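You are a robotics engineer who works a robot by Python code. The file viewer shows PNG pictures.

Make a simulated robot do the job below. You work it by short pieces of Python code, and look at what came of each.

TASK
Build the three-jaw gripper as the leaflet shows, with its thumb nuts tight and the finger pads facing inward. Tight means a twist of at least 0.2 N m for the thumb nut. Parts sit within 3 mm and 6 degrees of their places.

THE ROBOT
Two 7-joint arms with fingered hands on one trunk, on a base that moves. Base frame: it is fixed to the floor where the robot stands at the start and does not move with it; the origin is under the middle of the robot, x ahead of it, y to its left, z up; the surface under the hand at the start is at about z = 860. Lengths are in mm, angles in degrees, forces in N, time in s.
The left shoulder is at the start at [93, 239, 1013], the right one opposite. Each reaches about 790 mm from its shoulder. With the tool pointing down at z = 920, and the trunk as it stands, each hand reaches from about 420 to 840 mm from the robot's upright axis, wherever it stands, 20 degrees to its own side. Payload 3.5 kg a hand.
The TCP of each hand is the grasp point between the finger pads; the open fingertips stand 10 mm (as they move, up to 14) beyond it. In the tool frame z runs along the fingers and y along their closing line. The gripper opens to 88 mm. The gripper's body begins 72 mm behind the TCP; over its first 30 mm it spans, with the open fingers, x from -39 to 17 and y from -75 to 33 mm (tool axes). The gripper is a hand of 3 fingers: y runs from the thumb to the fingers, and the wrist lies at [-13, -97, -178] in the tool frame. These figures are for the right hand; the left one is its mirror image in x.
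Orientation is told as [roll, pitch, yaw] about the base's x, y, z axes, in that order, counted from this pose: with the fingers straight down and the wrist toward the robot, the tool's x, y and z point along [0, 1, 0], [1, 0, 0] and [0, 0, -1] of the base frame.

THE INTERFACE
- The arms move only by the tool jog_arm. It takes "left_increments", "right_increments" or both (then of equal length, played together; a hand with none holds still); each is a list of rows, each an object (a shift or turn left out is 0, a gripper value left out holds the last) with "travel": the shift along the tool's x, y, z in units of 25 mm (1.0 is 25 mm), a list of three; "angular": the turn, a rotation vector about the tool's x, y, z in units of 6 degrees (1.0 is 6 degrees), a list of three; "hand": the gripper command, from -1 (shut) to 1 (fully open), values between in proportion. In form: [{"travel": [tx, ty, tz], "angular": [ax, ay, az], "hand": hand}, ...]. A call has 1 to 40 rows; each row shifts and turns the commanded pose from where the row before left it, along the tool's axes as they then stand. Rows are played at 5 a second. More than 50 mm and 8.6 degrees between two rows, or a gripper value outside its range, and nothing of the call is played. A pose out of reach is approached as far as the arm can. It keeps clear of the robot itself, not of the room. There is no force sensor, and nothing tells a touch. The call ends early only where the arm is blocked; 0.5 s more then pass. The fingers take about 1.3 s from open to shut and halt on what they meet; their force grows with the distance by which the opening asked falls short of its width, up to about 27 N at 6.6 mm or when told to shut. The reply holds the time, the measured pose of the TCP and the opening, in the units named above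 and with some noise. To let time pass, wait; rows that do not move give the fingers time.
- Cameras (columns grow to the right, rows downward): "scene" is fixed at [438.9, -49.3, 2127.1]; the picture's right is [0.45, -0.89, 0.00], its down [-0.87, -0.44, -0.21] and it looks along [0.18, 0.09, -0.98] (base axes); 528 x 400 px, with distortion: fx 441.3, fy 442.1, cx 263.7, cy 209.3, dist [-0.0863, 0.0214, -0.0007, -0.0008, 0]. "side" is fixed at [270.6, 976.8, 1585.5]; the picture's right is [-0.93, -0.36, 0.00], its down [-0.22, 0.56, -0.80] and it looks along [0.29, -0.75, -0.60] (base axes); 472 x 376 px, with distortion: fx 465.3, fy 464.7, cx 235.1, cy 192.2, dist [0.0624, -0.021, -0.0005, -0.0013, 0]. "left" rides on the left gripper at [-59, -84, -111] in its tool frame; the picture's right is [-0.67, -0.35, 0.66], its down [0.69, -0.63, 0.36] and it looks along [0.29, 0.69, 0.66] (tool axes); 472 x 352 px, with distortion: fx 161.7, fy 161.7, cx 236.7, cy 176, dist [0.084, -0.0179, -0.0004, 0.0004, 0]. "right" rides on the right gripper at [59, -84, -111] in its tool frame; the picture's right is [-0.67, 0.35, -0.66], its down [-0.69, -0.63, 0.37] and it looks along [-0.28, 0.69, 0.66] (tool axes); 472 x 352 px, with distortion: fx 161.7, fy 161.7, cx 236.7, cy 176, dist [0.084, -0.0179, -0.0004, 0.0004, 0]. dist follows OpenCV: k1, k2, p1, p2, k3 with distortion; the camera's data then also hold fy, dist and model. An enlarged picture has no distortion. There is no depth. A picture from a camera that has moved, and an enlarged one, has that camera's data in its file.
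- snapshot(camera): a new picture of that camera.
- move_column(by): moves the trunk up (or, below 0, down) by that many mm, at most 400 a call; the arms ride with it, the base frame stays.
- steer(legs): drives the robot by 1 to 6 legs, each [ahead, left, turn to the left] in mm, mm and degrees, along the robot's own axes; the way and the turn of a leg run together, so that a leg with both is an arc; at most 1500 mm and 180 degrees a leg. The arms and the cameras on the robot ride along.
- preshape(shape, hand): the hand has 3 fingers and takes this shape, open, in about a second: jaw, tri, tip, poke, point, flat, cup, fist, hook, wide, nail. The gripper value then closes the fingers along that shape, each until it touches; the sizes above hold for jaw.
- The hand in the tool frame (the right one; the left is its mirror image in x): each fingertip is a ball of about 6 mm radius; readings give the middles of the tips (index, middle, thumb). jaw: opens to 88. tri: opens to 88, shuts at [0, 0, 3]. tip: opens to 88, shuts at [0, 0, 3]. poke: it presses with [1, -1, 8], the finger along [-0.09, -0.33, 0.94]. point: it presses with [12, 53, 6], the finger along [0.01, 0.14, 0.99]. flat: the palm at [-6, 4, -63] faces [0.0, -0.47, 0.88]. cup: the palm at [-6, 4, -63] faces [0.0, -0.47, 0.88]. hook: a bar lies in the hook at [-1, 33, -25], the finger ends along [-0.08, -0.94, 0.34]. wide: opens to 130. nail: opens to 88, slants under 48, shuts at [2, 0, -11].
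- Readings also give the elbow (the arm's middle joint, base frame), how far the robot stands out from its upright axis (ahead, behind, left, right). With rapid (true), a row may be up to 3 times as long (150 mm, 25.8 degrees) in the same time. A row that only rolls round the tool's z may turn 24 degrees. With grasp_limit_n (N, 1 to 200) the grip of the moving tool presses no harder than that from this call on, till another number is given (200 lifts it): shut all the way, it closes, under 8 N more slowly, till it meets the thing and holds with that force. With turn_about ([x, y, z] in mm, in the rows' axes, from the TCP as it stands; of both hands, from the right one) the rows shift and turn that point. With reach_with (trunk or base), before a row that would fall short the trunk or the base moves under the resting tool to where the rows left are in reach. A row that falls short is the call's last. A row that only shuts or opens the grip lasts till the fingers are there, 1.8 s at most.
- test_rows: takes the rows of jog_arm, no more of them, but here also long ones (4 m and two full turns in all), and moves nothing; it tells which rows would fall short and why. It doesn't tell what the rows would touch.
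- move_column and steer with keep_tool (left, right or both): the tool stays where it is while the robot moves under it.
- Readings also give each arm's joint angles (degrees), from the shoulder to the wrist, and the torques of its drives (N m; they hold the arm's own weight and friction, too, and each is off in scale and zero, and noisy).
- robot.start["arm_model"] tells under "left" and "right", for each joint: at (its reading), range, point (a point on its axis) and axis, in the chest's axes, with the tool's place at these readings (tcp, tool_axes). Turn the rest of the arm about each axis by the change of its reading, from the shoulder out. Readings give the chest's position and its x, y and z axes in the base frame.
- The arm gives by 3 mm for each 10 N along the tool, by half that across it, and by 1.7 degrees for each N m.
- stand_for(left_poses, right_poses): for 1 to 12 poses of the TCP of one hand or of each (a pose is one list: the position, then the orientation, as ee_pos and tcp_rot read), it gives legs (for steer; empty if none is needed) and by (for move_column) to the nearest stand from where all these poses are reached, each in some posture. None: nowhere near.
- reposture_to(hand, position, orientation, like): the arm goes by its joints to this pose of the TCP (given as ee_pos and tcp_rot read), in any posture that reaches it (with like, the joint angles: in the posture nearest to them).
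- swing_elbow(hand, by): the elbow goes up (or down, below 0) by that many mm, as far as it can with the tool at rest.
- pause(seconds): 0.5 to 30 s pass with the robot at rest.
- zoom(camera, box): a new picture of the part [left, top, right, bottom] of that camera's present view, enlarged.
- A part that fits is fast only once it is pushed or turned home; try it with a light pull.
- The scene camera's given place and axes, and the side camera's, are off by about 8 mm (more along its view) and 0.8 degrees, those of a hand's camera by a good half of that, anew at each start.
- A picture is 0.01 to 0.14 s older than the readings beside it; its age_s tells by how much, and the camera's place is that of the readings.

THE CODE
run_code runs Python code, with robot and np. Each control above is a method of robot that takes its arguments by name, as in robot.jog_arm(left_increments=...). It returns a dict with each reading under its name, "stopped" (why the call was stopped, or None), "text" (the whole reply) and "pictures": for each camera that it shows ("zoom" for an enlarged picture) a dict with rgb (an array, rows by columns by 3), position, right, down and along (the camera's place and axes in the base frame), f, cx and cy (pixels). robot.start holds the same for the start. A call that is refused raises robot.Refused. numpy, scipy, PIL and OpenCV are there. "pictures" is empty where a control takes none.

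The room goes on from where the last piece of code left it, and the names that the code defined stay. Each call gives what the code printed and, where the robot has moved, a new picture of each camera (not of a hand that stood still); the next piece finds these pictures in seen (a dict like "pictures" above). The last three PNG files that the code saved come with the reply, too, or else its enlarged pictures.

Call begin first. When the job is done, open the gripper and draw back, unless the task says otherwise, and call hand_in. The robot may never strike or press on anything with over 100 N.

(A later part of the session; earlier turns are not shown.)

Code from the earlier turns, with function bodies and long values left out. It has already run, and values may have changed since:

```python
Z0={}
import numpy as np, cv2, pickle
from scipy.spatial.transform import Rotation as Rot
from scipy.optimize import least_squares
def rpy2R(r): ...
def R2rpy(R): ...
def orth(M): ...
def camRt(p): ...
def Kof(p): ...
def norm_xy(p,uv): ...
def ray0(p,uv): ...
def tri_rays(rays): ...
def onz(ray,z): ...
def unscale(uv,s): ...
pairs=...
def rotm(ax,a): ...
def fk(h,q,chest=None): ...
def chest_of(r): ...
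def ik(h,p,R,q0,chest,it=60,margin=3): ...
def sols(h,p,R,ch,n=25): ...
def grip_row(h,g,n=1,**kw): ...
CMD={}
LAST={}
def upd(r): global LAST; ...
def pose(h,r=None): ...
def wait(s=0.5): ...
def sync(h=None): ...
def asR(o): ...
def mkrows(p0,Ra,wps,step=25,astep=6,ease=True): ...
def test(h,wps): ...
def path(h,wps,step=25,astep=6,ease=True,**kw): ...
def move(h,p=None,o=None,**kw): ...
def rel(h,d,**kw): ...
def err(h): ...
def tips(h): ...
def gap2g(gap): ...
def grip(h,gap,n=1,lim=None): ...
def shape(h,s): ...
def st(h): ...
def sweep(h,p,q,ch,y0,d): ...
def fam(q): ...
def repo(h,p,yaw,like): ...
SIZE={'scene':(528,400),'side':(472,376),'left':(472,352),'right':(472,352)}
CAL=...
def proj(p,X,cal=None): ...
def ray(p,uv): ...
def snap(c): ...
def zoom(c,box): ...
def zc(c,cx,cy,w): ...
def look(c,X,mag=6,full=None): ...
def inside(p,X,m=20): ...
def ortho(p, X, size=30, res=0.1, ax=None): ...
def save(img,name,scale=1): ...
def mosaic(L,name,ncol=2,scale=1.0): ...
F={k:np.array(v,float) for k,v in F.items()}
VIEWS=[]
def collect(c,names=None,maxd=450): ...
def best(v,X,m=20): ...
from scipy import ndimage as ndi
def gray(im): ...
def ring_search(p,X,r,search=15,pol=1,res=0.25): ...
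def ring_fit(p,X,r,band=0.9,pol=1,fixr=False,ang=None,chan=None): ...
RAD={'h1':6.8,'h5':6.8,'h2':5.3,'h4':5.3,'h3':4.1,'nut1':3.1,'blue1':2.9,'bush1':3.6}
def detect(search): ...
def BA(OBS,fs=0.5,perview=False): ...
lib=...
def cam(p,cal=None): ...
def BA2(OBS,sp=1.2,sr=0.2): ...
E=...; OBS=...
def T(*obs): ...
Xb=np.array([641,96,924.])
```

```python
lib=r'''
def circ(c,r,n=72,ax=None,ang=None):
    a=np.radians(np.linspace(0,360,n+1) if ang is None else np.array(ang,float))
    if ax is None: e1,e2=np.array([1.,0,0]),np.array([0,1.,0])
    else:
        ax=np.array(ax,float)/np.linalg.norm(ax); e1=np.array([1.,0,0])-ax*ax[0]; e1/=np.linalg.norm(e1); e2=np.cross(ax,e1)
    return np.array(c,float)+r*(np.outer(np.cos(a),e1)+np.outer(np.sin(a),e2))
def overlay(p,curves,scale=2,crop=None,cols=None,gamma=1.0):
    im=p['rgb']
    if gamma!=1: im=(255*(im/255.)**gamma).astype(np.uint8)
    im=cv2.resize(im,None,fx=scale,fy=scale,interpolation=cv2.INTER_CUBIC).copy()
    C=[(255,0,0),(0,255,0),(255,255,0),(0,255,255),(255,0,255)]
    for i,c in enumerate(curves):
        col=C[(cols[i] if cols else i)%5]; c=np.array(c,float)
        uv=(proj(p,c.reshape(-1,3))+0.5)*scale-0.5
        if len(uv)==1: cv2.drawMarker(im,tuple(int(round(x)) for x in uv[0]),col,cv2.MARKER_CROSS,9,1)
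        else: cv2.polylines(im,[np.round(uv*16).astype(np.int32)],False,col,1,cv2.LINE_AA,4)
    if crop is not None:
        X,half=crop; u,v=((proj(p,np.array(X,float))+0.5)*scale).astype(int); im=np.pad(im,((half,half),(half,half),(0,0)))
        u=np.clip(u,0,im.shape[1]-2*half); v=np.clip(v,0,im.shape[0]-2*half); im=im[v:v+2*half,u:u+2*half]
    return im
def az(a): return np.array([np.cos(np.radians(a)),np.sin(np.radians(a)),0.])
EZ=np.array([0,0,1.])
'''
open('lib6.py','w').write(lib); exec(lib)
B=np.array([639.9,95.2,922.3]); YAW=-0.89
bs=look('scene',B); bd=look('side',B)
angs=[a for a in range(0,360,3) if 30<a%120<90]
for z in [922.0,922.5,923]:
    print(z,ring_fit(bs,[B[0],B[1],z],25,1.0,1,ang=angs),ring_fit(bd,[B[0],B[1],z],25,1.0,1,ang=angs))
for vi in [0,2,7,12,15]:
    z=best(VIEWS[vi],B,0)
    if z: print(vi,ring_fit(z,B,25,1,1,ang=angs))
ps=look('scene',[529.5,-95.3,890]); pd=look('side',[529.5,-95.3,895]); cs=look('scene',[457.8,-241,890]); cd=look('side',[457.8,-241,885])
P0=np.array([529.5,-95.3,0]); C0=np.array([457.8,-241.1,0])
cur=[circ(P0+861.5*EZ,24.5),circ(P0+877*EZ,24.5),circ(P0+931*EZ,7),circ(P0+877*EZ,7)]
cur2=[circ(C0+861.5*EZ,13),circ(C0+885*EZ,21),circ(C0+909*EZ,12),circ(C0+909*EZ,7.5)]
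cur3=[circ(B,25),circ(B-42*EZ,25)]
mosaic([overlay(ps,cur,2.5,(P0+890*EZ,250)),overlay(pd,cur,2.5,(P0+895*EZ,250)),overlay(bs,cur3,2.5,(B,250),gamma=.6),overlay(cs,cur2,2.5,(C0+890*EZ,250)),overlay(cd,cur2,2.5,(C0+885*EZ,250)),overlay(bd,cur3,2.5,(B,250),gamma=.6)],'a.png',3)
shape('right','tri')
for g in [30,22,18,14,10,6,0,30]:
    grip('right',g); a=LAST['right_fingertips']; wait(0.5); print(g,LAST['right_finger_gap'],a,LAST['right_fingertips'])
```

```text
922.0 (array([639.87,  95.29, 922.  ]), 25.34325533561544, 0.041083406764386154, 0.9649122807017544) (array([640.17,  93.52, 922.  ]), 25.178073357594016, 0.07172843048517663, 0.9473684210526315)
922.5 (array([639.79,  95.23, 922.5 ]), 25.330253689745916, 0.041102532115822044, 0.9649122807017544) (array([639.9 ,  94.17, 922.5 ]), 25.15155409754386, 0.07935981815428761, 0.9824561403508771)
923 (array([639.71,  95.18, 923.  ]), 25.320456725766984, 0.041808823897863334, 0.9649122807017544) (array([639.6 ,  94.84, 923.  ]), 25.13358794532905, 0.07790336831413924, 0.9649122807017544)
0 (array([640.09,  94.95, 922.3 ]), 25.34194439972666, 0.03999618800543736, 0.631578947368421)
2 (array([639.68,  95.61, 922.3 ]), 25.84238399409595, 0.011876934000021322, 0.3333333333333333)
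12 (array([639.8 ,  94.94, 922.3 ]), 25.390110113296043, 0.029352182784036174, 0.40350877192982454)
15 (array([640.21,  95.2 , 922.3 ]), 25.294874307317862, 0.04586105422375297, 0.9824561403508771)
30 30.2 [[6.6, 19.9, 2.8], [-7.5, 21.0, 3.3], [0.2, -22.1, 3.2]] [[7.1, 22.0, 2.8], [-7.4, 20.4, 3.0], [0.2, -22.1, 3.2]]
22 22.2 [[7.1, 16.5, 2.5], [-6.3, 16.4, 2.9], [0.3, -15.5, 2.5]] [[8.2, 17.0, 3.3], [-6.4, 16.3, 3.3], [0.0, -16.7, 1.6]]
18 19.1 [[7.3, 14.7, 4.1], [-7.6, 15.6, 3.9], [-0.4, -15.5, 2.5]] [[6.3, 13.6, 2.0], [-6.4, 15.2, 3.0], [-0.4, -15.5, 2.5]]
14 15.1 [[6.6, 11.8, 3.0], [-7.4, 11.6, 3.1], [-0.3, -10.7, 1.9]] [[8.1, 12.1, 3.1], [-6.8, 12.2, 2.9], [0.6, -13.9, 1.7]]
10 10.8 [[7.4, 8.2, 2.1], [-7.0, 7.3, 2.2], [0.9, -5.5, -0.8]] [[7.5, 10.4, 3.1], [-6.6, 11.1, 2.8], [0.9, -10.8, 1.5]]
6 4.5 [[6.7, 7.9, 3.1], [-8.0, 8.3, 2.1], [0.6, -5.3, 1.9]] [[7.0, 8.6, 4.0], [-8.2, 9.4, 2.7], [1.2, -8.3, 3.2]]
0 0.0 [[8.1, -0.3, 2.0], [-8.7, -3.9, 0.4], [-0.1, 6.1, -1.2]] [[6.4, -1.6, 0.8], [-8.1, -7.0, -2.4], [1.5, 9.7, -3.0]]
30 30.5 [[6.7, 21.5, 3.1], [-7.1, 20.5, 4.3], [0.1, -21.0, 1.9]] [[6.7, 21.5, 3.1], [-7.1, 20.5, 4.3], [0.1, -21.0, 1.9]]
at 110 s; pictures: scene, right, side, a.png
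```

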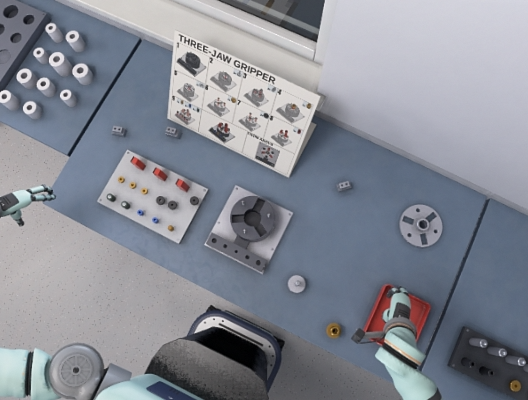

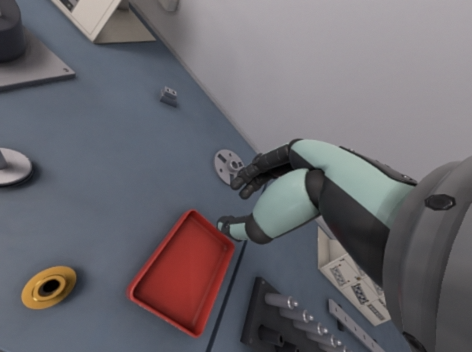

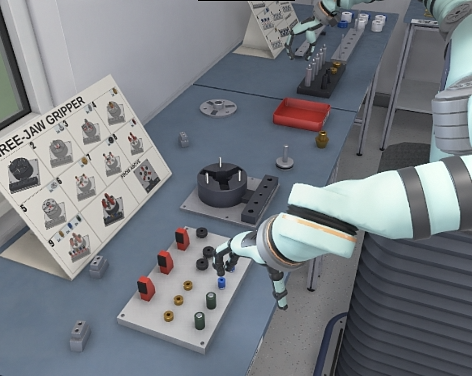

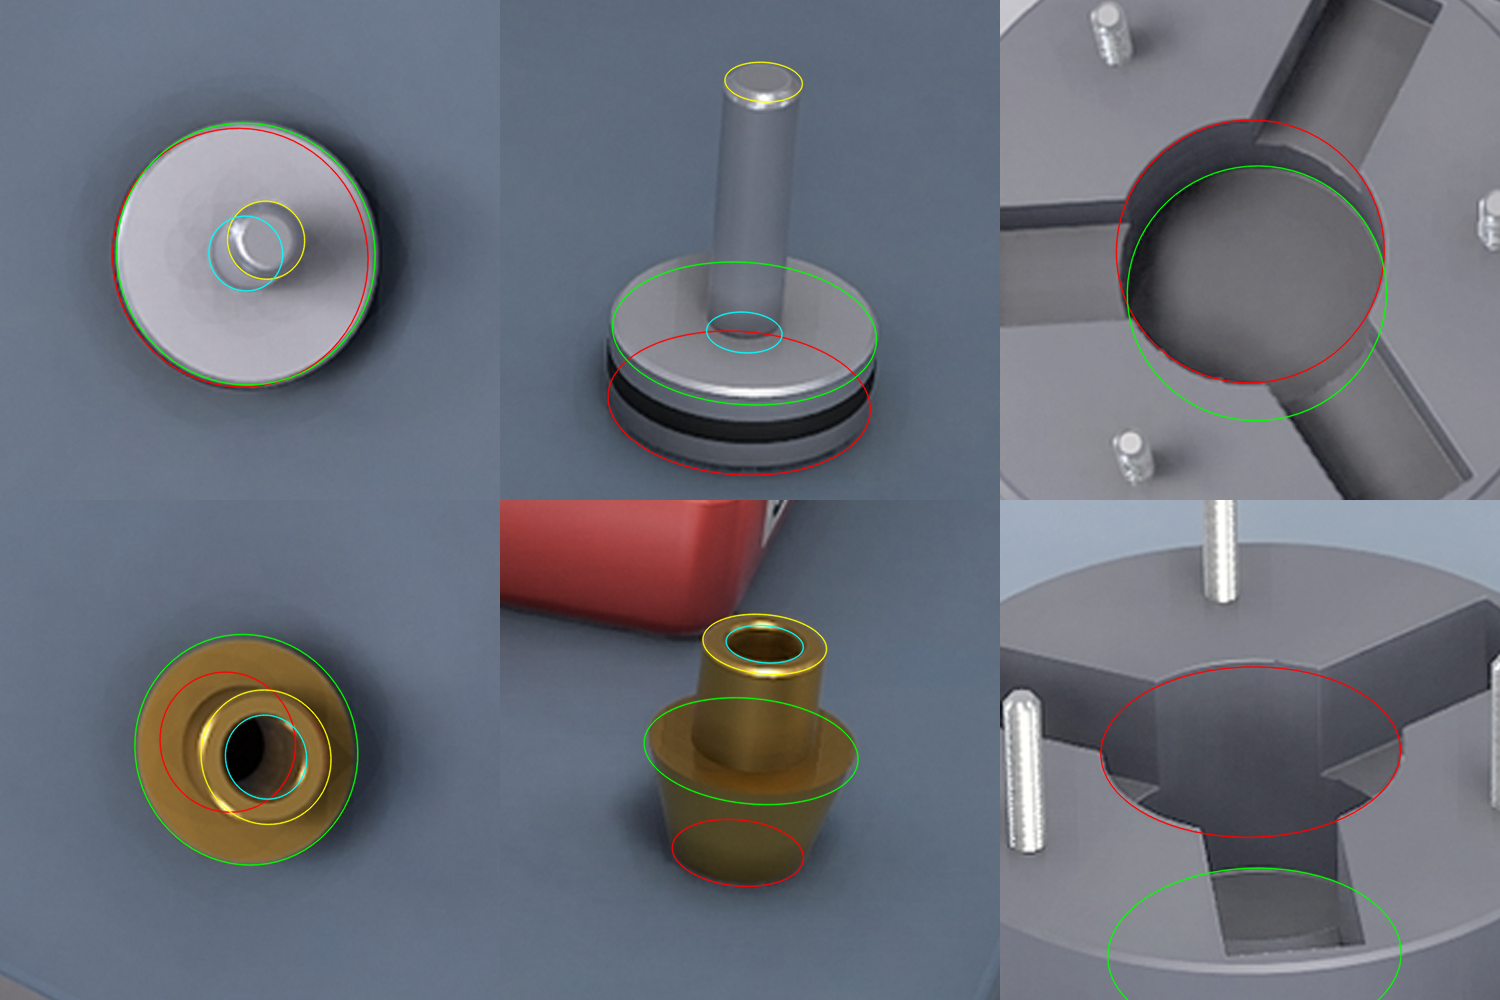

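```python
lib=r'''
def localize(h,names=None,nmax=6,verbose=True,full=None):
    wait(0.5); full=snap(h); vw={'d':np.zeros(6),'tcp':pose(h)[0]}; full['view']=vw; zs=[]; obs=[]
    cand=[k for k in (names or FIXED) if inside(full,F[k],14) and np.linalg.norm(F[k]-full['position'])<420]
    cand.sort(key=lambda k:np.linalg.norm(F[k]-full['position']))
    for k in cand:
        z=next((z for z in zs if inside(z,F[k],45)),None)
        if z is None:
            if len(zs)>=nmax: continue
            z=look(h,F[k],6,full); z['view']=vw; zs.append(z)
        X,s=ring_search(z,F[k],RAD[k],4)
        if s<0.35: continue
        X,rr,e,fr=ring_fit(z,X,RAD[k])
        if fr<0.6 or abs(rr-RAD[k])>0.45 or not inside(z,X,15): continue
        obs.append((k,norm_xy(z,proj(z,X))[0]))
    def res(d,split=False):
        vw['d']=np.array(d); R,t=cam(full); Y=(np.array([F[k] for k,_ in obs])-t)@R
        o=Y[:,:2]-np.array([n for _,n in obs])*Y[:,2:]
        if split: return o
        o=o.ravel()/0.12; o=np.sign(o)*np.sqrt(8*np.log1p(o*o/8))
        return np.r_[o,d/np.array([1,1,1,.12,.12,.12])]
    if obs:
        s=least_squares(res,np.zeros(6),diff_step=None); o=res(s.x,True)
        if verbose: print('loc',h,[k for k,_ in obs],'d',vw['d'],'max res %.2f'%np.abs(o).max())
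    else: print('loc: no features')
    return full
def true_pose(full):
    h=full['cam']; p,R=pose(h); d=full['view']['d']
    return p+d[:3],Rot.from_rotvec(np.radians(d[3:])).as_matrix()@R
def lookv(full,X,mag=6):
    z=look(full['cam'],X,mag,full); z['view']=full.get('view'); return z
'''
open('lib7.py','w').write(lib); exec(lib)
FIXED=['h1','h2','h3','h4','h5','sFL','sNL','sNR','sFR','tFL','tFR','tNL','tNR']
B=np.array([639.8,95.2,923.0]); TZ=861.5
grip('right',36)
P0=np.array([529.5,-95.3,0]); y=23
print(test('right',[(P0+1000*EZ,y),(P0+925*EZ,y)]))
path('right',[(P0+1050*EZ,y),(P0-az(y)+965*EZ,y)])
f=localize('right'); st('right'); print(true_pose(f)[0])
for d in [[.5,0,0],[.5,0,0],[-.5,0,0],[-.5,0,0],[0,.5,0],[0,.5,0],[0,-.5,0],[0,-.5,0],[0,0,-.5],[0,0,-.5],[0,0,1]]:
    rel('right',d); f=localize('right',verbose=False); print(d,CMD['right'][0],pose('right')[0],true_pose(f)[0],R2rpy(true_pose(f)[1]))
```

```text
every row is in reach
right fingertips at the last pose, as now bent (base frame): [[549.0, -79.0, 922.0], [555.0, -92.0, 921.0], [508.0, -105.0, 922.0]]
loc right ['h5', 'h3', 'sNR', 'h2', 'h1', 'sNL'] d [ 0.51  0.22  1.19  0.03 -0.18  0.04] max res 0.36
right pos [528.2 -95.8 965.8] rpy [ 0.1 -0.1 22.9] err [-0.38 -0.11  0.8   0.13 -0.05 -0.1 ] gap 33.1 tips [[7.6, 24.3, 3.4], [-7.1, 23.6, 4.3], [-1.2, -23.4, 3.1]] q [54, 52, -60, 127, 64, -89, 87]
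[528.71 -95.58 966.99]
[0.5, 0, 0] [529.08 -95.69 965.  ] [528.3 -95.3 965.5] [528.65 -95.2  966.61] [ 0.13 -0.28 22.92]
[0.5, 0, 0] [529.58 -95.69 965.  ] [530.9 -92.9 965.2] [530.06 -92.5  964.9 ] [ 0.07 -0.29 22.92]
[-0.5, 0, 0] [529.08 -95.69 965.  ] [530.9 -92.9 965.2] [529.95 -92.51 964.97] [ 0.11 -0.25 22.89]
[-0.5, 0, 0] [528.58 -95.69 965.  ] [529.5 -92.7 965.5] [529.38 -93.32 965.  ] [ 0.11 -0.27 22.91]
[0, 0.5, 0] [528.58 -95.19 965.  ] [529.5 -92.7 965.5] [529.31 -93.3  965.41] [ 0.14 -0.15 22.86]
[0, 0.5, 0] [528.58 -94.69 965.  ] [528.2 -93.5 964.2] [528.11 -94.35 964.12] [ 0.07 -0.14 22.87]
[0, -0.5, 0] [528.58 -95.19 965.  ] [529.4 -95.5 965.5] [528.98 -96.33 966.34] [ 0.05 -0.02 22.93]
[0, -0.5, 0] [528.58 -95.69 965.  ] [527.8 -94.9 964.9] [527.76 -93.86 965.58] [ 0.07 -0.16 22.96]
[0, 0, -0.5] [528.58 -95.69 964.5 ] [528.3 -94.6 963.7] [527.57 -95.31 964.09] [ 0.08 -0.28 22.92]
[0, 0, -0.5] [528.58 -95.69 964.  ] [528.9 -94.3 965.1] [528.18 -96.33 965.69] [ 0.1  -0.23 22.94]
[0, 0, 1] [528.58 -95.69 965.  ] [529.1 -95.2 965.7] [530.01 -96.07 965.35] [ 0.05 -0.26 22.92]
at 125 s; pictures: scene, right, side, 463_zoom.png, 464_zoom.png, 465_zoom.png
```

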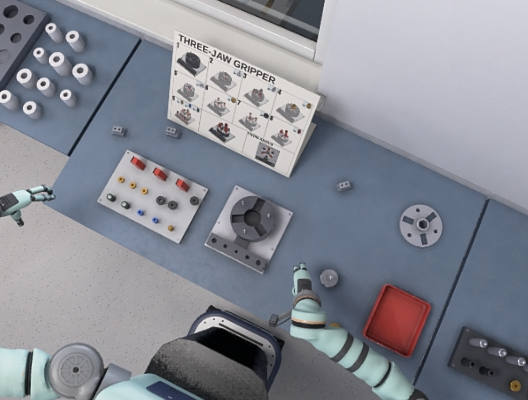

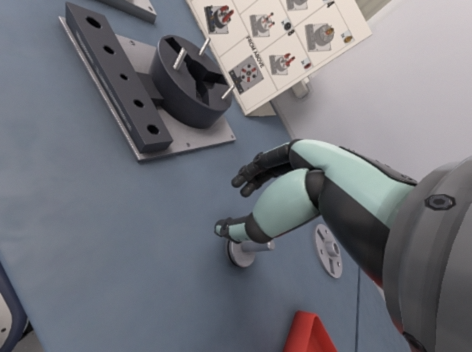

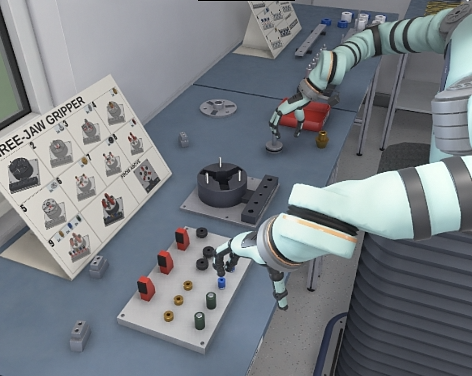

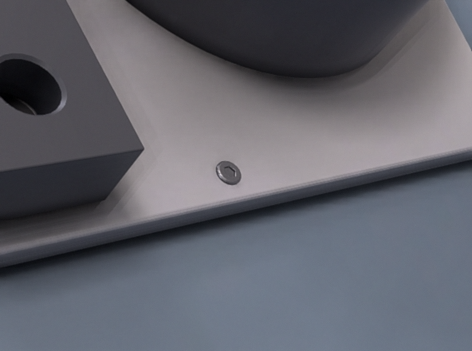

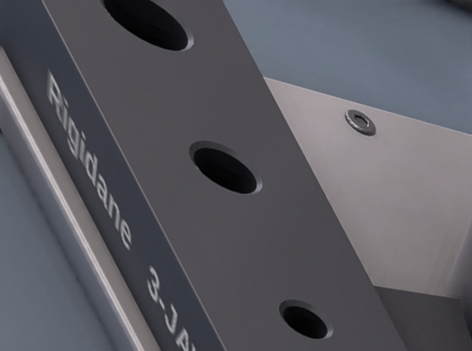

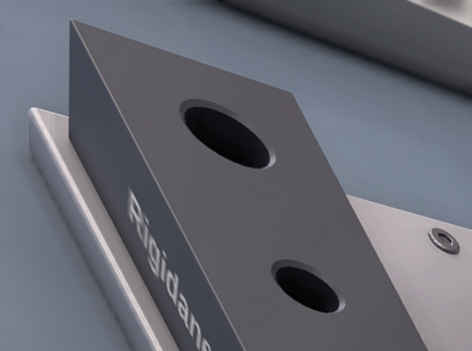

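```python
def blank(): save(np.zeros((8,8,3)),'z.png')
def log(tag):
    f=localize('right',verbose=False,nmax=3)
    print(tag,'read',pose('right')[0]-CMD['right'][0],'true',true_pose(f)[0]-CMD['right'][0],'q',LAST['right_joint angles'],'ch',LAST['chest position'],LAST['robot x, y, heading'],LAST['time_s'])
log('now'); wait(2); log('wait2')
for i in range(3):
    upd(robot.jog_arm(right_increments=[{'travel':[0,0,0]}])); log('zero')
for i in range(2):
    upd(robot.jog_arm(right_increments=[{'travel':[0,0,0]}]*8)); log('zero8')
for d in [[.5,0,0],[.5,0,0],[-.5,0,0],[-.5,0,0],[0,0,2],[0,0,2],[0,0,-2],[0,0,-2]]:
    rel('right',d); log(str(d))
blank()
```

```text
now read [0.42 0.49 0.7 ] true [ 1.32 -0.3   0.8 ] q [53.7, 51.9, -60.4, 126.8, 63.2, -89.3, 87.2] ch [102.0, 2.3, 1230.8] [111.8, -3.1, -0.0] 125.3
wait2 read [0.42 0.49 0.7 ] true [1.82 0.2  0.18] q [53.7, 51.9, -60.4, 126.8, 63.2, -89.3, 87.2] ch [102.0, 2.3, 1230.8] [111.8, -3.1, -0.0] 127.8
zero read [0.52 0.49 0.7 ] true [ 1.42 -0.3   0.8 ] q [53.7, 51.9, -60.4, 126.8, 63.2, -89.3, 87.2] ch [102.0, 2.3, 1230.8] [111.8, -3.1, -0.0] 128.6
zero read [0.52 0.49 0.7 ] true [ 1.97  0.21 -0.14] q [53.7, 51.9, -60.4, 126.8, 63.2, -89.3, 87.2] ch [102.0, 2.3, 1230.8] [111.8, -3.1, -0.0] 129.4
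zero read [0.52 0.49 0.7 ] true [ 1.98  0.21 -0.15] q [53.7, 51.9, -60.4, 126.8, 63.2, -89.3, 87.2] ch [102.0, 2.3, 1230.8] [111.8, -3.1, -0.0] 130.2
zero8 read [0.42 0.49 0.7 ] true [ 1.32 -0.3   0.8 ] q [53.7, 51.9, -60.4, 126.8, 63.2, -89.3, 87.2] ch [102.0, 2.3, 1230.8] [111.8, -3.1, -0.0] 132.4
zero8 read [0.42 0.49 0.7 ] true [ 1.32 -0.3   0.81] q [53.7, 51.9, -60.4, 126.8, 63.2, -89.3, 87.2] ch [102.0, 2.3, 1230.8] [111.8, -3.1, -0.0] 134.6
[0.5, 0, 0] read [ 0.62  0.99 -0.9 ] true [ 1.36  0.64 -0.65] q [53.8, 51.8, -60.4, 126.8, 63.4, -89.4, 87.3] ch [102.0, 2.3, 1230.8] [111.8, -3.1, -0.0] 135.6
[0.5, 0, 0] read [ 0.82  0.09 -0.1 ] true [2.18 0.74 0.29] q [53.9, 51.7, -60.4, 126.4, 63.3, -89.2, 87.0] ch [102.0, 2.3, 1230.8] [111.8, -3.1, -0.0] 136.6
[-0.5, 0, 0] read [0.62 2.09 0.7 ] true [1.01 1.61 0.67] q [53.9, 51.8, -60.4, 126.6, 63.4, -89.4, 87.2] ch [102.0, 2.3, 1230.8] [111.8, -3.1, -0.0] 137.6
[-0.5, 0, 0] read [ 0.52  1.29 -0.3 ] true [ 1.47  1.83 -0.58] q [53.8, 51.8, -60.4, 126.8, 63.3, -89.5, 87.3] ch [102.0, 2.3, 1230.8] [111.8, -3.1, -0.0] 138.7
[0, 0, 2] read [1.52 1.89 0.5 ] true [2.62 1.85 0.18] q [54.0, 51.9, -60.3, 126.8, 63.7, -89.5, 87.3] ch [102.0, 2.3, 1230.8] [111.8, -3.1, -0.0] 139.7
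[0, 0, 2] read [-0.38  0.19  0.3 ] true [-0.29 -0.19  0.15] q [54.4, 51.9, -60.1, 127.1, 64.2, -90.0, 87.6] ch [102.0, 2.3, 1230.8] [111.8, -3.1, -0.0] 140.8
[0, 0, -2] read [1.82 1.49 0.8 ] true [2.45 1.43 1.14] q [54.1, 52.0, -60.2, 126.9, 63.8, -89.6, 87.3] ch [102.0, 2.3, 1230.8] [111.8, -3.1, -0.0] 141.9
[0, 0, -2] read [ 1.22  1.49 -0.4 ] true [ 2.85  1.91 -0.2 ] q [53.8, 51.8, -60.4, 126.7, 63.4, -89.5, 87.3] ch [102.0, 2.3, 1230.8] [111.8, -3.1, -0.0] 143.0
at 143 s; pictures: scene, side, z.png
```

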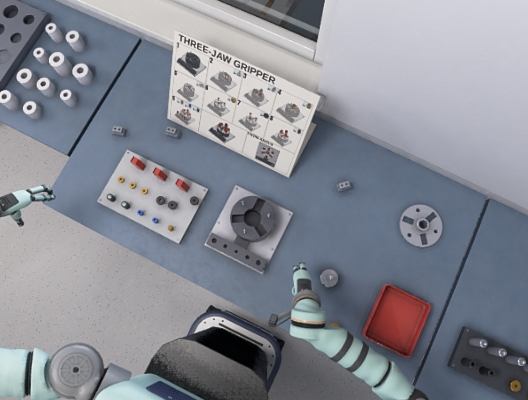

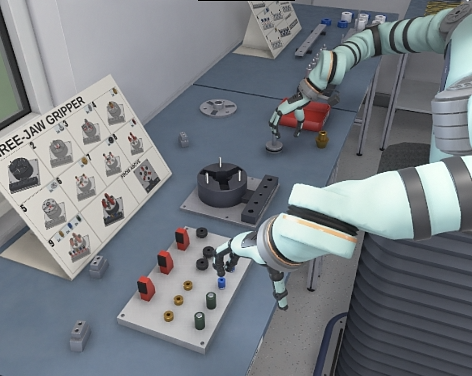

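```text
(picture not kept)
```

```python
Xh=pose('right')[0]+pose('right')[1]@np.array([-10,-10,-100.])
fs=snap('scene')
def hpatch():
    z=look('scene',Xh,6,fs); return gray(ortho(z,Xh,70,0.25))
ref=hpatch(); c0=CMD['right'][0].copy(); r0=pose('right')[0]
def shift(a,b):
    t=b[70:-70,100:-100]; s=cv2.matchTemplate(a,t,cv2.TM_CCOEFF_NORMED); j,i=np.unravel_index(s.argmax(),s.shape)
    dj=0.5*(s[j-1,i]-s[j+1,i])/(s[j-1,i]-2*s[j,i]+s[j+1,i]); di=0.5*(s[j,i-1]-s[j,i+1])/(s[j,i-1]-2*s[j,i]+s[j,i+1])
    return np.array([-(j+dj-70)*.25,-(i+di-100)*.25])
for d in [[.5,0,0],[.5,0,0],[-.5,0,0],[-.5,0,0],[0,.5,0],[0,.5,0],[0,-.5,0],[0,-.5,0],[.2,0,0],[.2,0,0],[2,0,0],[-2.4,0,0],[0,-3,0],[0,3,0]]:
    rel('right',d); wait(0.5); f=snap('right')
    print('cmd',(CMD['right'][0]-c0)[:2],'scene',shift(hpatch(),ref),'read',(pose('right')[0]-c0),'cam in tool',(f['position']-pose('right')[0])@pose('right')[1])
save(ref,'a.png')
```

```text
cmd [0.5 0. ] scene [ 0.59 -0.39] read [ 1.12  0.59 -0.6 ] cam in tool [  60.29  -84.5  -112.04]
cmd [1. 0.] scene [ 0.56 -0.36] read [ 1.12  0.69 -0.6 ] cam in tool [  60.29  -84.5  -112.04]
cmd [0.5 0. ] scene [ 0.56 -0.36] read [ 1.12  0.69 -0.6 ] cam in tool [  60.29  -84.5  -112.04]
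cmd [0. 0.] scene [-0.15 -0.34] read [ 0.42  1.29 -0.1 ] cam in tool [  59.76  -84.28 -112.74]
cmd [0.  0.5] scene [-0.08  0.23] read [ 0.52  1.89 -0.4 ] cam in tool [  59.23  -83.53 -113.64]
cmd [0. 1.] scene [-0.08  0.19] read [ 0.52  1.89 -0.5 ] cam in tool [  59.1   -83.48 -113.74]
cmd [0.  0.5] scene [-0.77  0.25] read [-1.28  1.59  0.8 ] cam in tool [  59.4   -83.68 -111.94]
cmd [0. 0.] scene [-1.06  0.07] read [-0.18  1.49  0.6 ] cam in tool [  61.03  -84.72 -111.74]
cmd [0.2 0. ] scene [-0.58 -0.33] read [0.32 1.09 0.3 ] cam in tool [  61.03  -84.72 -111.74]
cmd [0.4 0. ] scene [-0.58 -0.3 ] read [-0.28  1.19 -0.3 ] cam in tool [  60.71  -84.21 -112.34]
cmd [2.4 0. ] scene [1.72 0.25] read [2.72 0.69 0.1 ] cam in tool [  61.13  -84.69 -111.04]
cmd [0. 0.] scene [ 0.07 -0.07] read [ 0.82  1.29 -1.6 ] cam in tool [  60.17  -84.22 -111.14]
cmd [ 0. -3.] scene [-0.21 -3.14] read [ 0.52 -2.31 -0.3 ] cam in tool [  60.34  -84.37 -111.04]
cmd [0. 0.] scene [-0.76 -0.66] read [-0.48  0.19  1.5 ] cam in tool [  60.33  -83.83 -109.84]
at 156 s; pictures: scene, side, a.png
```

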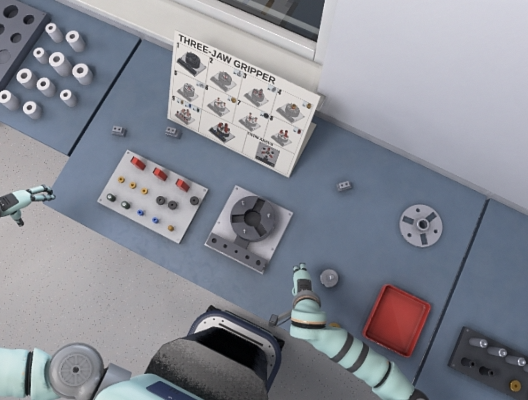

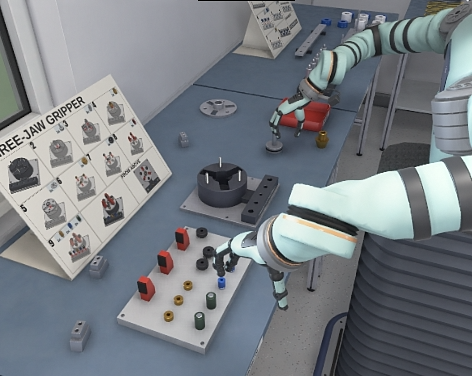

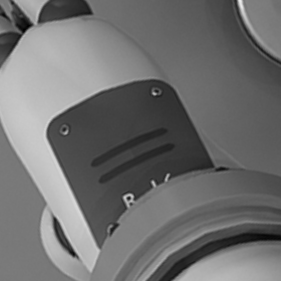

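```python
lib=r'''
from scipy.spatial import ConvexHull
class Model:
    def __init__(s): s.segs=[]; s.rings=[]; s.cones=[]; s.solids=[]
    def solid(s,V):
        E=ConvexHull(np.array(V,float)).equations; s.solids.append(np.unique(np.round(E,6),axis=0)); return s
    def seg(s,a,b): s.segs.append((np.array(a,float),np.array(b,float))); return s
    def loop(s,V):
        for i in range(len(V)): s.seg(V[i],V[(i+1)%len(V)])
        return s
    def prism(s,V0,V1,edges=True):
        if edges:
            s.loop(V0); s.loop(V1)
            for a,b in zip(V0,V1): s.seg(a,b)
        return s.solid(np.r_[np.array(V0,float),np.array(V1,float)])
    def box(s,x0,x1,y0,y1,z0,z1,edges=True):
        q=[(x0,y0),(x1,y0),(x1,y1),(x0,y1)]
        return s.prism([(x,y,z0) for x,y in q],[(x,y,z1) for x,y in q],edges)
    def ring(s,r,z,c=(0,0),ang=(0,360)): s.rings.append((np.array([c[0],c[1],z],float),r,ang)); return s
    def cyl(s,r0,z0,z1,r1=None,c=(0,0),sil=True,solid=True):
        r1=r0 if r1 is None else r1
        if sil: s.cones.append((np.array(c,float),r0,r1,z0,z1))
        if solid: s.solid(np.r_[circ([c[0],c[1],z0],r0,40),circ([c[0],c[1],z1],r1,40)])
        return s
    def samples(s,C,ds):
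        P=[];Tn=[]
        for a,b in s.segs:
            L=np.linalg.norm(b-a); n=max(int((L-1.5)/ds),1); u=(0.75+(np.arange(n)+.5)*(L-1.5)/n)/L
            P.append(a+np.outer(u,b-a)); Tn.append(np.tile((b-a)/L,(n,1)))
        for c,r,(a0,a1) in s.rings:
            n=max(int(np.radians(a1-a0)*r/ds),8); a=np.radians(a0+(np.arange(n)+.5)*(a1-a0)/n)
            P.append(c+r*np.c_[np.cos(a),np.sin(a),0*a]); Tn.append(np.c_[-np.sin(a),np.cos(a),0*a])
        for c,r0,r1,z0,z1 in s.cones:
            k=(r1-r0)/(z1-z0); d=C[:2]-c; D=np.linalg.norm(d); q=(r0+k*(C[2]-z0))/D
            if abs(q)>=1: continue
            for sg in(1,-1):
                a=np.arctan2(d[1],d[0])+sg*np.arccos(q); e=np.array([np.cos(a),np.sin(a)])
                A=np.r_[c+r0*e,z0]; Bq=np.r_[c+r1*e,z1]; L=np.linalg.norm(Bq-A); n=max(int(L/ds),2); u=(np.arange(n)+.5)/n
                P.append(A+np.outer(u,Bq-A)); Tn.append(np.tile((Bq-A)/L,(n,1)))
        if not P: return np.zeros((0,3)),np.zeros((0,3))
        return np.concatenate(P),np.concatenate(Tn)
def occl(P,C,solids,shrink=0.2):
    oc=np.zeros(len(P),bool); D=C-P
    for E in solids:
        a=P@E[:,:3].T+E[:,3]+shrink; b=D@E[:,:3].T
        with np.errstate(divide='ignore',invalid='ignore'): t=-a/b
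        lo=np.where(b<0,t,0).max(1).clip(0); hi=np.where(b>0,t,1).min(1); par=((np.abs(b)<1e-12)&(a>0)).any(1)
        oc|=(lo<hi)&~par
    return oc
def Rz(a): return Rot.from_euler('z',a,degrees=True).as_matrix()
class Obj:
    def __init__(s,m,t,R=0.,sig=None,name=''):
        s.m=m; s.t=np.array(t,float); s.R=Rz(R) if np.ndim(R)==0 else np.array(R); s.sig=sig; s.name=name
    def wsolids(s):
        out=[]
        for E in s.m.solids:
            n=E[:,:3]@s.R.T; out.append(np.c_[n,E[:,3]-n@s.t])
        return out
    def w(s,p): return s.t+s.R@np.array(p,float)
    def yaw(s): return np.degrees(np.arctan2(s.R[1,0],s.R[0,0]))
    def tilt(s): return np.degrees(s.R[:2,2])
    def __repr__(s): return '%s t=%s yaw=%.2f lean=%s'%(s.name,s.t,s.yaw(),s.tilt())
def vis_samples(p,o,sol,ds):
    C=cam(p)[1]; P,Tn=o.m.samples((C-o.t)@o.R,ds)
    W=P@o.R.T+o.t; uv=proj(p,W) if len(W) else np.zeros((0,2)); h,w=p['rgb'].shape[:2]
    ok=(uv[:,0]>8)&(uv[:,0]<w-8)&(uv[:,1]>8)&(uv[:,1]<h-8)
    ok[ok]=~occl(W[ok],C,sol)
    return P[ok],Tn[ok]
def fit(pics,objs,bands=(2.0,1.0,0.6,0.5),ds=0.7,vsig=(0.9,0.12),thr=0.012,verbose=True,occ=[]):
    free=[o for o in objs if o.sig is not None]; vws=[]
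    for p in pics:
        if p.get('view') is not None and not p['view'].get('lock') and not any(p['view'] is v for v in vws): vws.append(p['view'])
        if '_L' not in p: p['_L']=cv2.GaussianBlur(np.log(p['rgb'].astype(np.float32)+12),(0,0),0.8)
    base=[(o.t.copy(),o.R.copy()) for o in free]; x=np.r_[np.zeros(6*len(free)),np.concatenate([v['d'] for v in vws]) if vws else []]
    sg=np.r_[np.concatenate([np.maximum(o.sig,1e-3) for o in free]) if free else [],([vsig[0]]*3+[vsig[1]]*3)*len(vws)]
    def setx(x):
        for i,o in enumerate(free):
            o.t=base[i][0]+x[6*i:6*i+3]; o.R=Rot.from_rotvec(np.radians(x[6*i+3:6*i+6])).as_matrix()@base[i][1]
        for i,v in enumerate(vws): v['d']=x[6*(len(free)+i):6*(len(free)+i+1)].copy()
    for band in bands:
        sol=[E for o in list(objs)+list(occ) for E in o.wsolids()]; M=[]
        for p in pics:
            C=cam(p)[1]; p['_pts']=[]
            for o in objs:
                P,Tn=vis_samples(p,o,sol,ds)
                if len(P)==0: continue
                W=P@o.R.T+o.t; uv=proj(p,W); tv=proj(p,W+0.1*Tn@o.R.T)-uv; tv/=np.linalg.norm(tv,axis=1)[:,None]+1e-12; nv=np.c_[-tv[:,1],tv[:,0]]
                sc=p['f']/((W-C)@cam(p)[0][:,2]); bp=max(band*sc.mean(),1.6); s=np.arange(-bp-1,bp+1.01,0.25)
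                V=0
                for k in(-1,0,1):
                    G=(uv[:,None]+k*tv[:,None]+nv[:,None]*s[None,:,None]).astype(np.float32); V=V+cv2.remap(p['_L'],G[...,0],G[...,1],cv2.INTER_CUBIC)/3
                g=np.linalg.norm(ndi.gaussian_filter1d(V,2,axis=1,order=1,mode='nearest'),axis=2)*4/np.sqrt(3)
                pk=np.zeros_like(g,bool); pk[:,1:-1]=(g[:,1:-1]>g[:,:-2])&(g[:,1:-1]>=g[:,2:]); pk&=np.abs(s)[None]<=bp
                q=np.where(pk,np.sqrt(g)*np.exp(-0.5*(s/(bp*1.0))**2)[None],0); j=q.argmax(1); ar=np.arange(len(j)); ok=(q[ar,j]>0)&(g[ar,j]>thr)
                if ok.sum()==0: continue
                E=uv+nv*s[j][:,None]; wgt=np.minimum(g[ar,j]/(3*thr),1)
                M.append((p,o,P[ok],E[ok],nv[ok],sc[ok],wgt[ok],len(P)))
        s0=max(band/4,0.15)
        def raw(): return [((proj(p,P@o.R.T+o.t)-E)*nv).sum(1)/sc for p,o,P,E,nv,sc,w,n in M]
        def res(x):
            setx(x); r=np.concatenate(raw())/s0; w=np.concatenate([m[6] for m in M])
            return np.r_[0.4*w*np.sign(r)*np.sqrt(2*np.log1p(r*r/2)),x/sg]
        if len(x) and M:
            sol_=least_squares(res,x,max_nfev=12); x=sol_.x; setx(x)
    if M:
        for m,r in zip(M,raw()): m[0]['_pts'].append((m[3],np.abs(r)<0.3))
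        if verbose:
            for o in objs:
                print('  ',o.name,[(m[0]['cam'],'%d/%d'%((np.abs(r)<0.3).sum(),m[7])) for m,r in zip(M,raw()) if m[1] is o])
            if len(x):
                sd=np.sqrt(np.diag(np.linalg.inv(sol_.jac.T@sol_.jac)))
                for i,o in enumerate(free): print('  ',o,'sd',sd[6*i:6*i+6])
                for v in vws: print('   view d',v['d'])
def show(p,objs,X,half_mm=30,px=440,gamma=0.7,extra=[],occ=[],pts=False):
    C=cam(p)[1]; X=np.array(X,float); sc=p['f']/((X-C)@cam(p)[0][:,2]); k=px/(2*half_mm*sc); c=proj(p,X)
    A=np.array([[k,0,px/2-k*c[0]],[0,k,px/2-k*c[1]]])
    im=cv2.warpAffine((255*(p['rgb']/255.)**gamma).astype(np.uint8),A,(px,px),flags=cv2.INTER_CUBIC)
    sol=[E for o in list(objs)+list(occ) for E in o.wsolids()]; cols=[(255,0,0),(0,255,0),(255,255,0),(0,255,255),(255,0,255)]
    for i,o in enumerate(objs):
        P,_=vis_samples(p,o,sol,half_mm/30.)
        if len(P)==0: continue
        for u in proj(p,P@o.R.T+o.t)@A[:,:2].T+A[:,2]: cv2.circle(im,tuple(np.round(u*16).astype(int).tolist()),12,cols[i%5],-1,cv2.LINE_AA,4)
    for c_ in extra:
        uv=proj(p,np.array(c_,float).reshape(-1,3))@A[:,:2].T+A[:,2]
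        if len(uv)==1: cv2.drawMarker(im,tuple(int(round(x)) for x in uv[0]),(255,0,255),cv2.MARKER_CROSS,9,1)
        else: cv2.polylines(im,[np.round(uv*16).astype(np.int32)],False,(255,0,255),1,cv2.LINE_AA,4)
    return im
def blank(): save(np.zeros((8,8,3)),'z.png')
'''
open('lib8.py','w').write(lib); exec(lib)
def body_model(hw=11.3,ro=58,rb=25.25):
    m=Model()
    for a in(0,120,240):
        R=Rz(a); ri=np.sqrt(rb**2-hw**2); da=np.degrees(np.arcsin(hw/rb))
        m.seg(R@[ri,hw,0],R@[ro,hw,0]).seg(R@[ro,hw,0],R@[ro,-hw,0]).seg(R@[ri,-hw,0],R@[ro,-hw,0])
        m.ring(rb,0,ang=(a+da+3,a+120-da-3))
        m.cyl(3,0,28,c=(46*az(a+60))[:2])
    return m
def jaw_model(hw=10.5,L=36,sl=5.4,H=20,bw=8,b0=-14,b1=14,bh=35,hr=3.7):
    # origin: bottom, under the middle between the two holes; +x toward the sloped (inner) end
    m=Model(); x0=-16; x1=x0+L
    m.prism([(x0,-hw,0),(x1+sl,-hw,0),(x1+sl,hw,0),(x0,hw,0)],[(x0,-hw,H),(x1,-hw,H),(x1,hw,H),(x0,hw,H)])
    m.box(b0,b1,-bw,bw,H,bh); m.ring(hr,bh,(7,0)).ring(hr,bh,(-7,0))
    return m
body=Obj(body_model(),B,YAW,sig=[1,1,1,.01,.01,1],name='body')
fit([bs,bd],[body])
J1=Obj(jaw_model(),[712.5,585.9,861.6],-75.2,sig=[1,1,1,.01,.01,2],name='j1'); J2=Obj(jaw_model(),[779.1,435.6,861.8],-80,sig=[1,1,1,.01,.01,2],name='j2'); J3=Obj(jaw_model(),[846.4,-100.9,862.5],132,sig=[1,1,1,.01,.01,2],name='j3')
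L=[]
for o,a,b in[(J1,'j12_sc','j1_sd'),(J2,'j12_sc','j2_sd'),(J3,'j3_sc','cov_sd')]:
    L+=[show(Z0[a],[o],o.t+18*EZ,32),show(Z0[b],[o],o.t+18*EZ,32)]
mosaic([show(bs,[body],B,65),L[0],L[2],L[4],show(bd,[body],B,65),L[1],L[3],L[5]],'a.png',4)
```

```text
body [('scene', '598/732'), ('side', '524/713')]
   body t=[639.62  95.06 923.25] yaw=-0.84 lean=[-0. -0.] sd [0.02 0.02 0.04 0.01 0.01 0.02]
at 156 s; pictures: a.png
```

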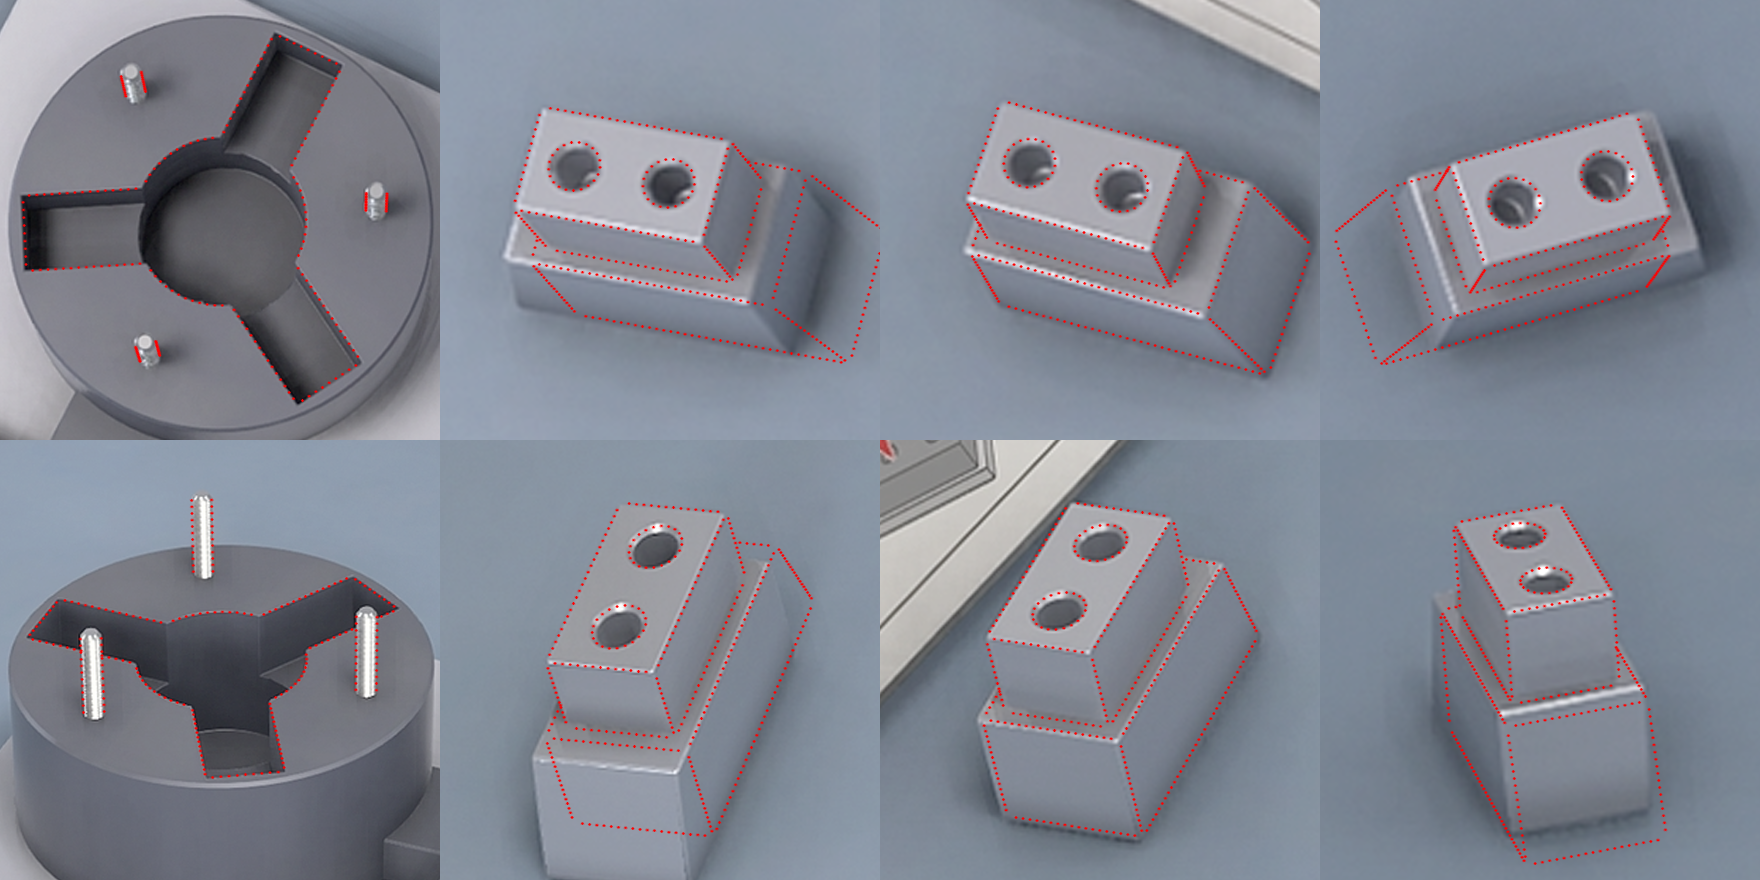

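```python
lib=r'''
from scipy.optimize import minimize
def gmag(p):
    if '_G' not in p:
        L=cv2.GaussianBlur(np.log(p['rgb'].astype(np.float32)+12),(0,0),0.9)
        p['_G']=np.sqrt(np.sqrt((cv2.Sobel(L,cv2.CV_32F,1,0)**2+cv2.Sobel(L,cv2.CV_32F,0,1)**2).sum(2))/8)
    return p['_G']
def score(pairs):
    tot=0;n=0
    for p,o in pairs:
        P,_=vis_samples(p,o,o.wsolids(),0.8); uv=proj(p,P@o.R.T+o.t)
        v=ndi.map_coordinates(gmag(p),[uv[:,1],uv[:,0]],order=1); tot+=v.sum(); n+=len(v)
    return tot/n
def tune(builder,par,pairs,keys=None,rng=1.0,step=0.1):
    for k in (keys or list(par)):
        vals=par[k]+np.arange(-rng,rng+1e-6,step); sc=[]
        for v in vals:
            m=builder(**{**par,k:v})
            for p,o in pairs: o.m=m
            sc.append(score(pairs))
        par[k]=round(float(vals[np.argmax(ndi.gaussian_filter1d(sc,1,mode='nearest'))]),2)
    m=builder(**par)
    for p,o in pairs: o.m=m
    return par
def jaw_model(hw=10.5,x0=-16,x1=20,x2=25.4,H=20,bw=8,b0=-14,b1=14,bh=35,hr=3.7):
    m=Model()
    m.prism([(x0,-hw,0),(x2,-hw,0),(x2,hw,0),(x0,hw,0)],[(x0,-hw,H),(x1,-hw,H),(x1,hw,H),(x0,hw,H)])
    m.box(b0,b1,-bw,bw,H,bh); m.ring(hr,bh,(7,0)).ring(hr,bh,(-7,0))
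    return m
'''
open('lib9.py','w').write(lib); exec(lib)
J1.R=Rz(104.8); J3.R=Rz(-48)
JP=[(J1,'j12_sc','j1_sd'),(J2,'j12_sc','j2_sd'),(J3,'j3_sc','cov_sd')]
jp=dict(hw=10.5,x0=-16,x1=20,x2=25.4,H=20,bw=8,b0=-14,b1=14,bh=35,hr=3.7)
prs=[(Z0[k],o) for o,a,b in JP for k in(a,b)]
for it in range(2):
    for o,a,b in JP: fit([Z0[a],Z0[b]],[o],bands=(1,0.6,0.5),verbose=it==1)
    jp=tune(jaw_model,jp,prs); print(jp)
bp=dict(hw=11.3,ro=58,rb=25.25); print(tune(body_model,bp,[(bs,body),(bd,body)],rng=0.6,step=0.05))
L=[]
for o,a,b in JP: L+=[show(Z0[a],[o],o.t+18*EZ,32,330),show(Z0[b],[o],o.t+18*EZ,32,330)]
mosaic([L[0],L[2],L[4],L[1],L[3],L[5]],'a.png',3)
```

```text
{'hw': 11.0, 'x0': -16.5, 'x1': 20.1, 'x2': 25.6, 'H': 20.9, 'bw': 7.9, 'b0': -14.0, 'b1': 14.0, 'bh': 34.9, 'hr': 3.3}
   j1 [('scene', '368/565'), ('side', '428/550')]
   j1 t=[712.54 585.87 861.06] yaw=104.97 lean=[0. 0.] sd [0.03 0.03 0.06 0.01 0.01 0.1 ]
   j2 [('scene', '443/548'), ('side', '377/546')]
   j2 t=[778.97 435.51 861.61] yaw=-80.60 lean=[0. 0.] sd [0.03 0.03 0.05 0.01 0.01 0.1 ]
   j3 [('scene', '530/664'), ('side', '375/556')]
   j3 t=[ 846.38 -100.94  862.58] yaw=-48.80 lean=[-0.  0.] sd [0.03 0.03 0.05 0.01 0.01 0.09]
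{'hw': 11.0, 'x0': -16.4, 'x1': 20.1, 'x2': 25.8, 'H': 20.8, 'bw': 7.9, 'b0': -14.0, 'b1': 13.9, 'bh': 34.9, 'hr': 3.2}
{'hw': 11.3, 'ro': 58.45, 'rb': 25.2}
at 156 s; pictures: a.png
```

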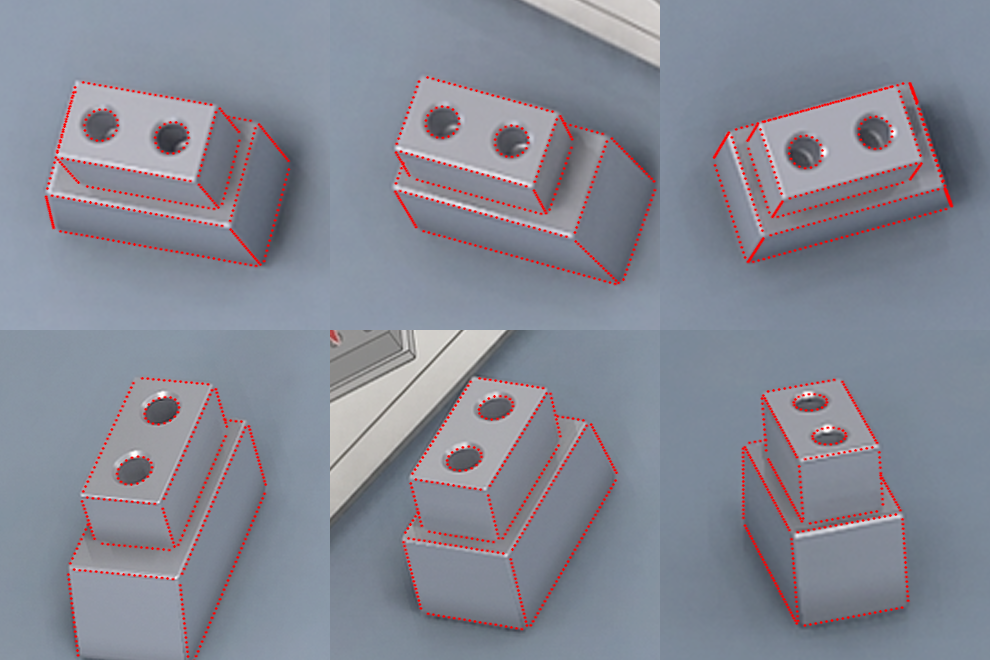

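```python
lib=r'''
def piston_model(r=24.6,h=18,rr=7,H=70):
    m=Model(); m.cyl(r,0,h).cyl(rr,h,H-2).ring(r,0.5).ring(r,h-0.7).ring(r,7).ring(r,11.5); return m
def cone_model(r0=13,r1=20.3,h=26,rn=12,H=48,rb=7.5):
    m=Model(); m.cyl(r0,0,h,r1).cyl(rn,h,H).ring(r0,0).ring(r1,h).ring(rn,H-0.7).ring(rb,H-0.7); return m
def fixed_model():
    m=Model()
    for k in FIXED: m.ring(RAD[k],F[k][2],F[k][:2])
    return m
ELOG={'left':[],'right':[]}
def logerr(h): ELOG[h].append(err(h))
def resync(h,n=8):
    e=np.mean(ELOG[h][-n:],0); print('resync',h,e,len(ELOG[h][-n:]))
    CMD[h]=(CMD[h][0]+e[:3],Rot.from_rotvec(np.radians(e[3:])).as_matrix()@CMD[h][1]); ELOG[h]=[]
def hview(h):
    wait(0.5); f=snap(h); f['view']={'d':np.zeros(6),'tcp':CMD[h][0].copy()}; return f
'''
open('lib10.py','w').write(lib); exec(lib)
body.sig=None; B=body.t.copy(); YAW=body.yaw()
fixed=Obj(fixed_model(),[0,0,0],0,name='fixed')
pis=Obj(piston_model(),[529.5,-95.3,861.5],0,sig=[1,1,1,.01,.01,.01],name='piston')
pp=dict(r=24.6,h=18,rr=7,H=70)
for it in range(2):
    fit([ps,pd],[pis],bands=(1,.6,.5)); print(tune(piston_model,pp,[(ps,pis),(pd,pis)],keys=['r','h','rr'],rng=0.8,step=0.05))
CMD['right']=(CMD['right'][0]+[0.6,0.7,0],CMD['right'][1])
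P0=pis.t*[1,1,0]
move('right',P0-az(23)+945*EZ,23); logerr('right'); move('right',P0-az(23)+925.5*EZ,23,step=10); logerr('right'); wait(0.5); st('right')
f=hview('right'); X=P0+922*EZ
a=lookv(f,X,4); b=look('side',X)
mosaic([show(a,[pis],X,40,500),show(b,[pis],X,40,500)],'a.png',2)
```

```text
piston [('scene', '566/760'), ('side', '600/682')]
   piston t=[529.74 -95.62 861.32] yaw=-0.00 lean=[0. 0.] sd [0.02 0.03 0.04 0.01 0.01 0.01]
{'r': 24.55, 'h': 17.85, 'rr': 7.0, 'H': 70}
   piston [('scene', '529/762'), ('side', '586/682')]
   piston t=[529.72 -95.59 861.35] yaw=-0.00 lean=[0. 0.] sd [0.02 0.03 0.04 0.01 0.01 0.01]
{'r': 24.55, 'h': 17.8, 'rr': 7.0, 'H': 70}
right pos [528.1 -95.7 926.5] rpy [ 0.  -0.1 22.8] err [-0.7   0.29  1.    0.04 -0.09 -0.2 ] gap 33.1 tips [[7.6, 24.3, 3.4], [-7.1, 23.6, 4.3], [-1.2, -23.4, 3.1]] q [49, 50, -62, 124, 56, -85, 85]
at 159 s; pictures: scene, right, side, a.png
```

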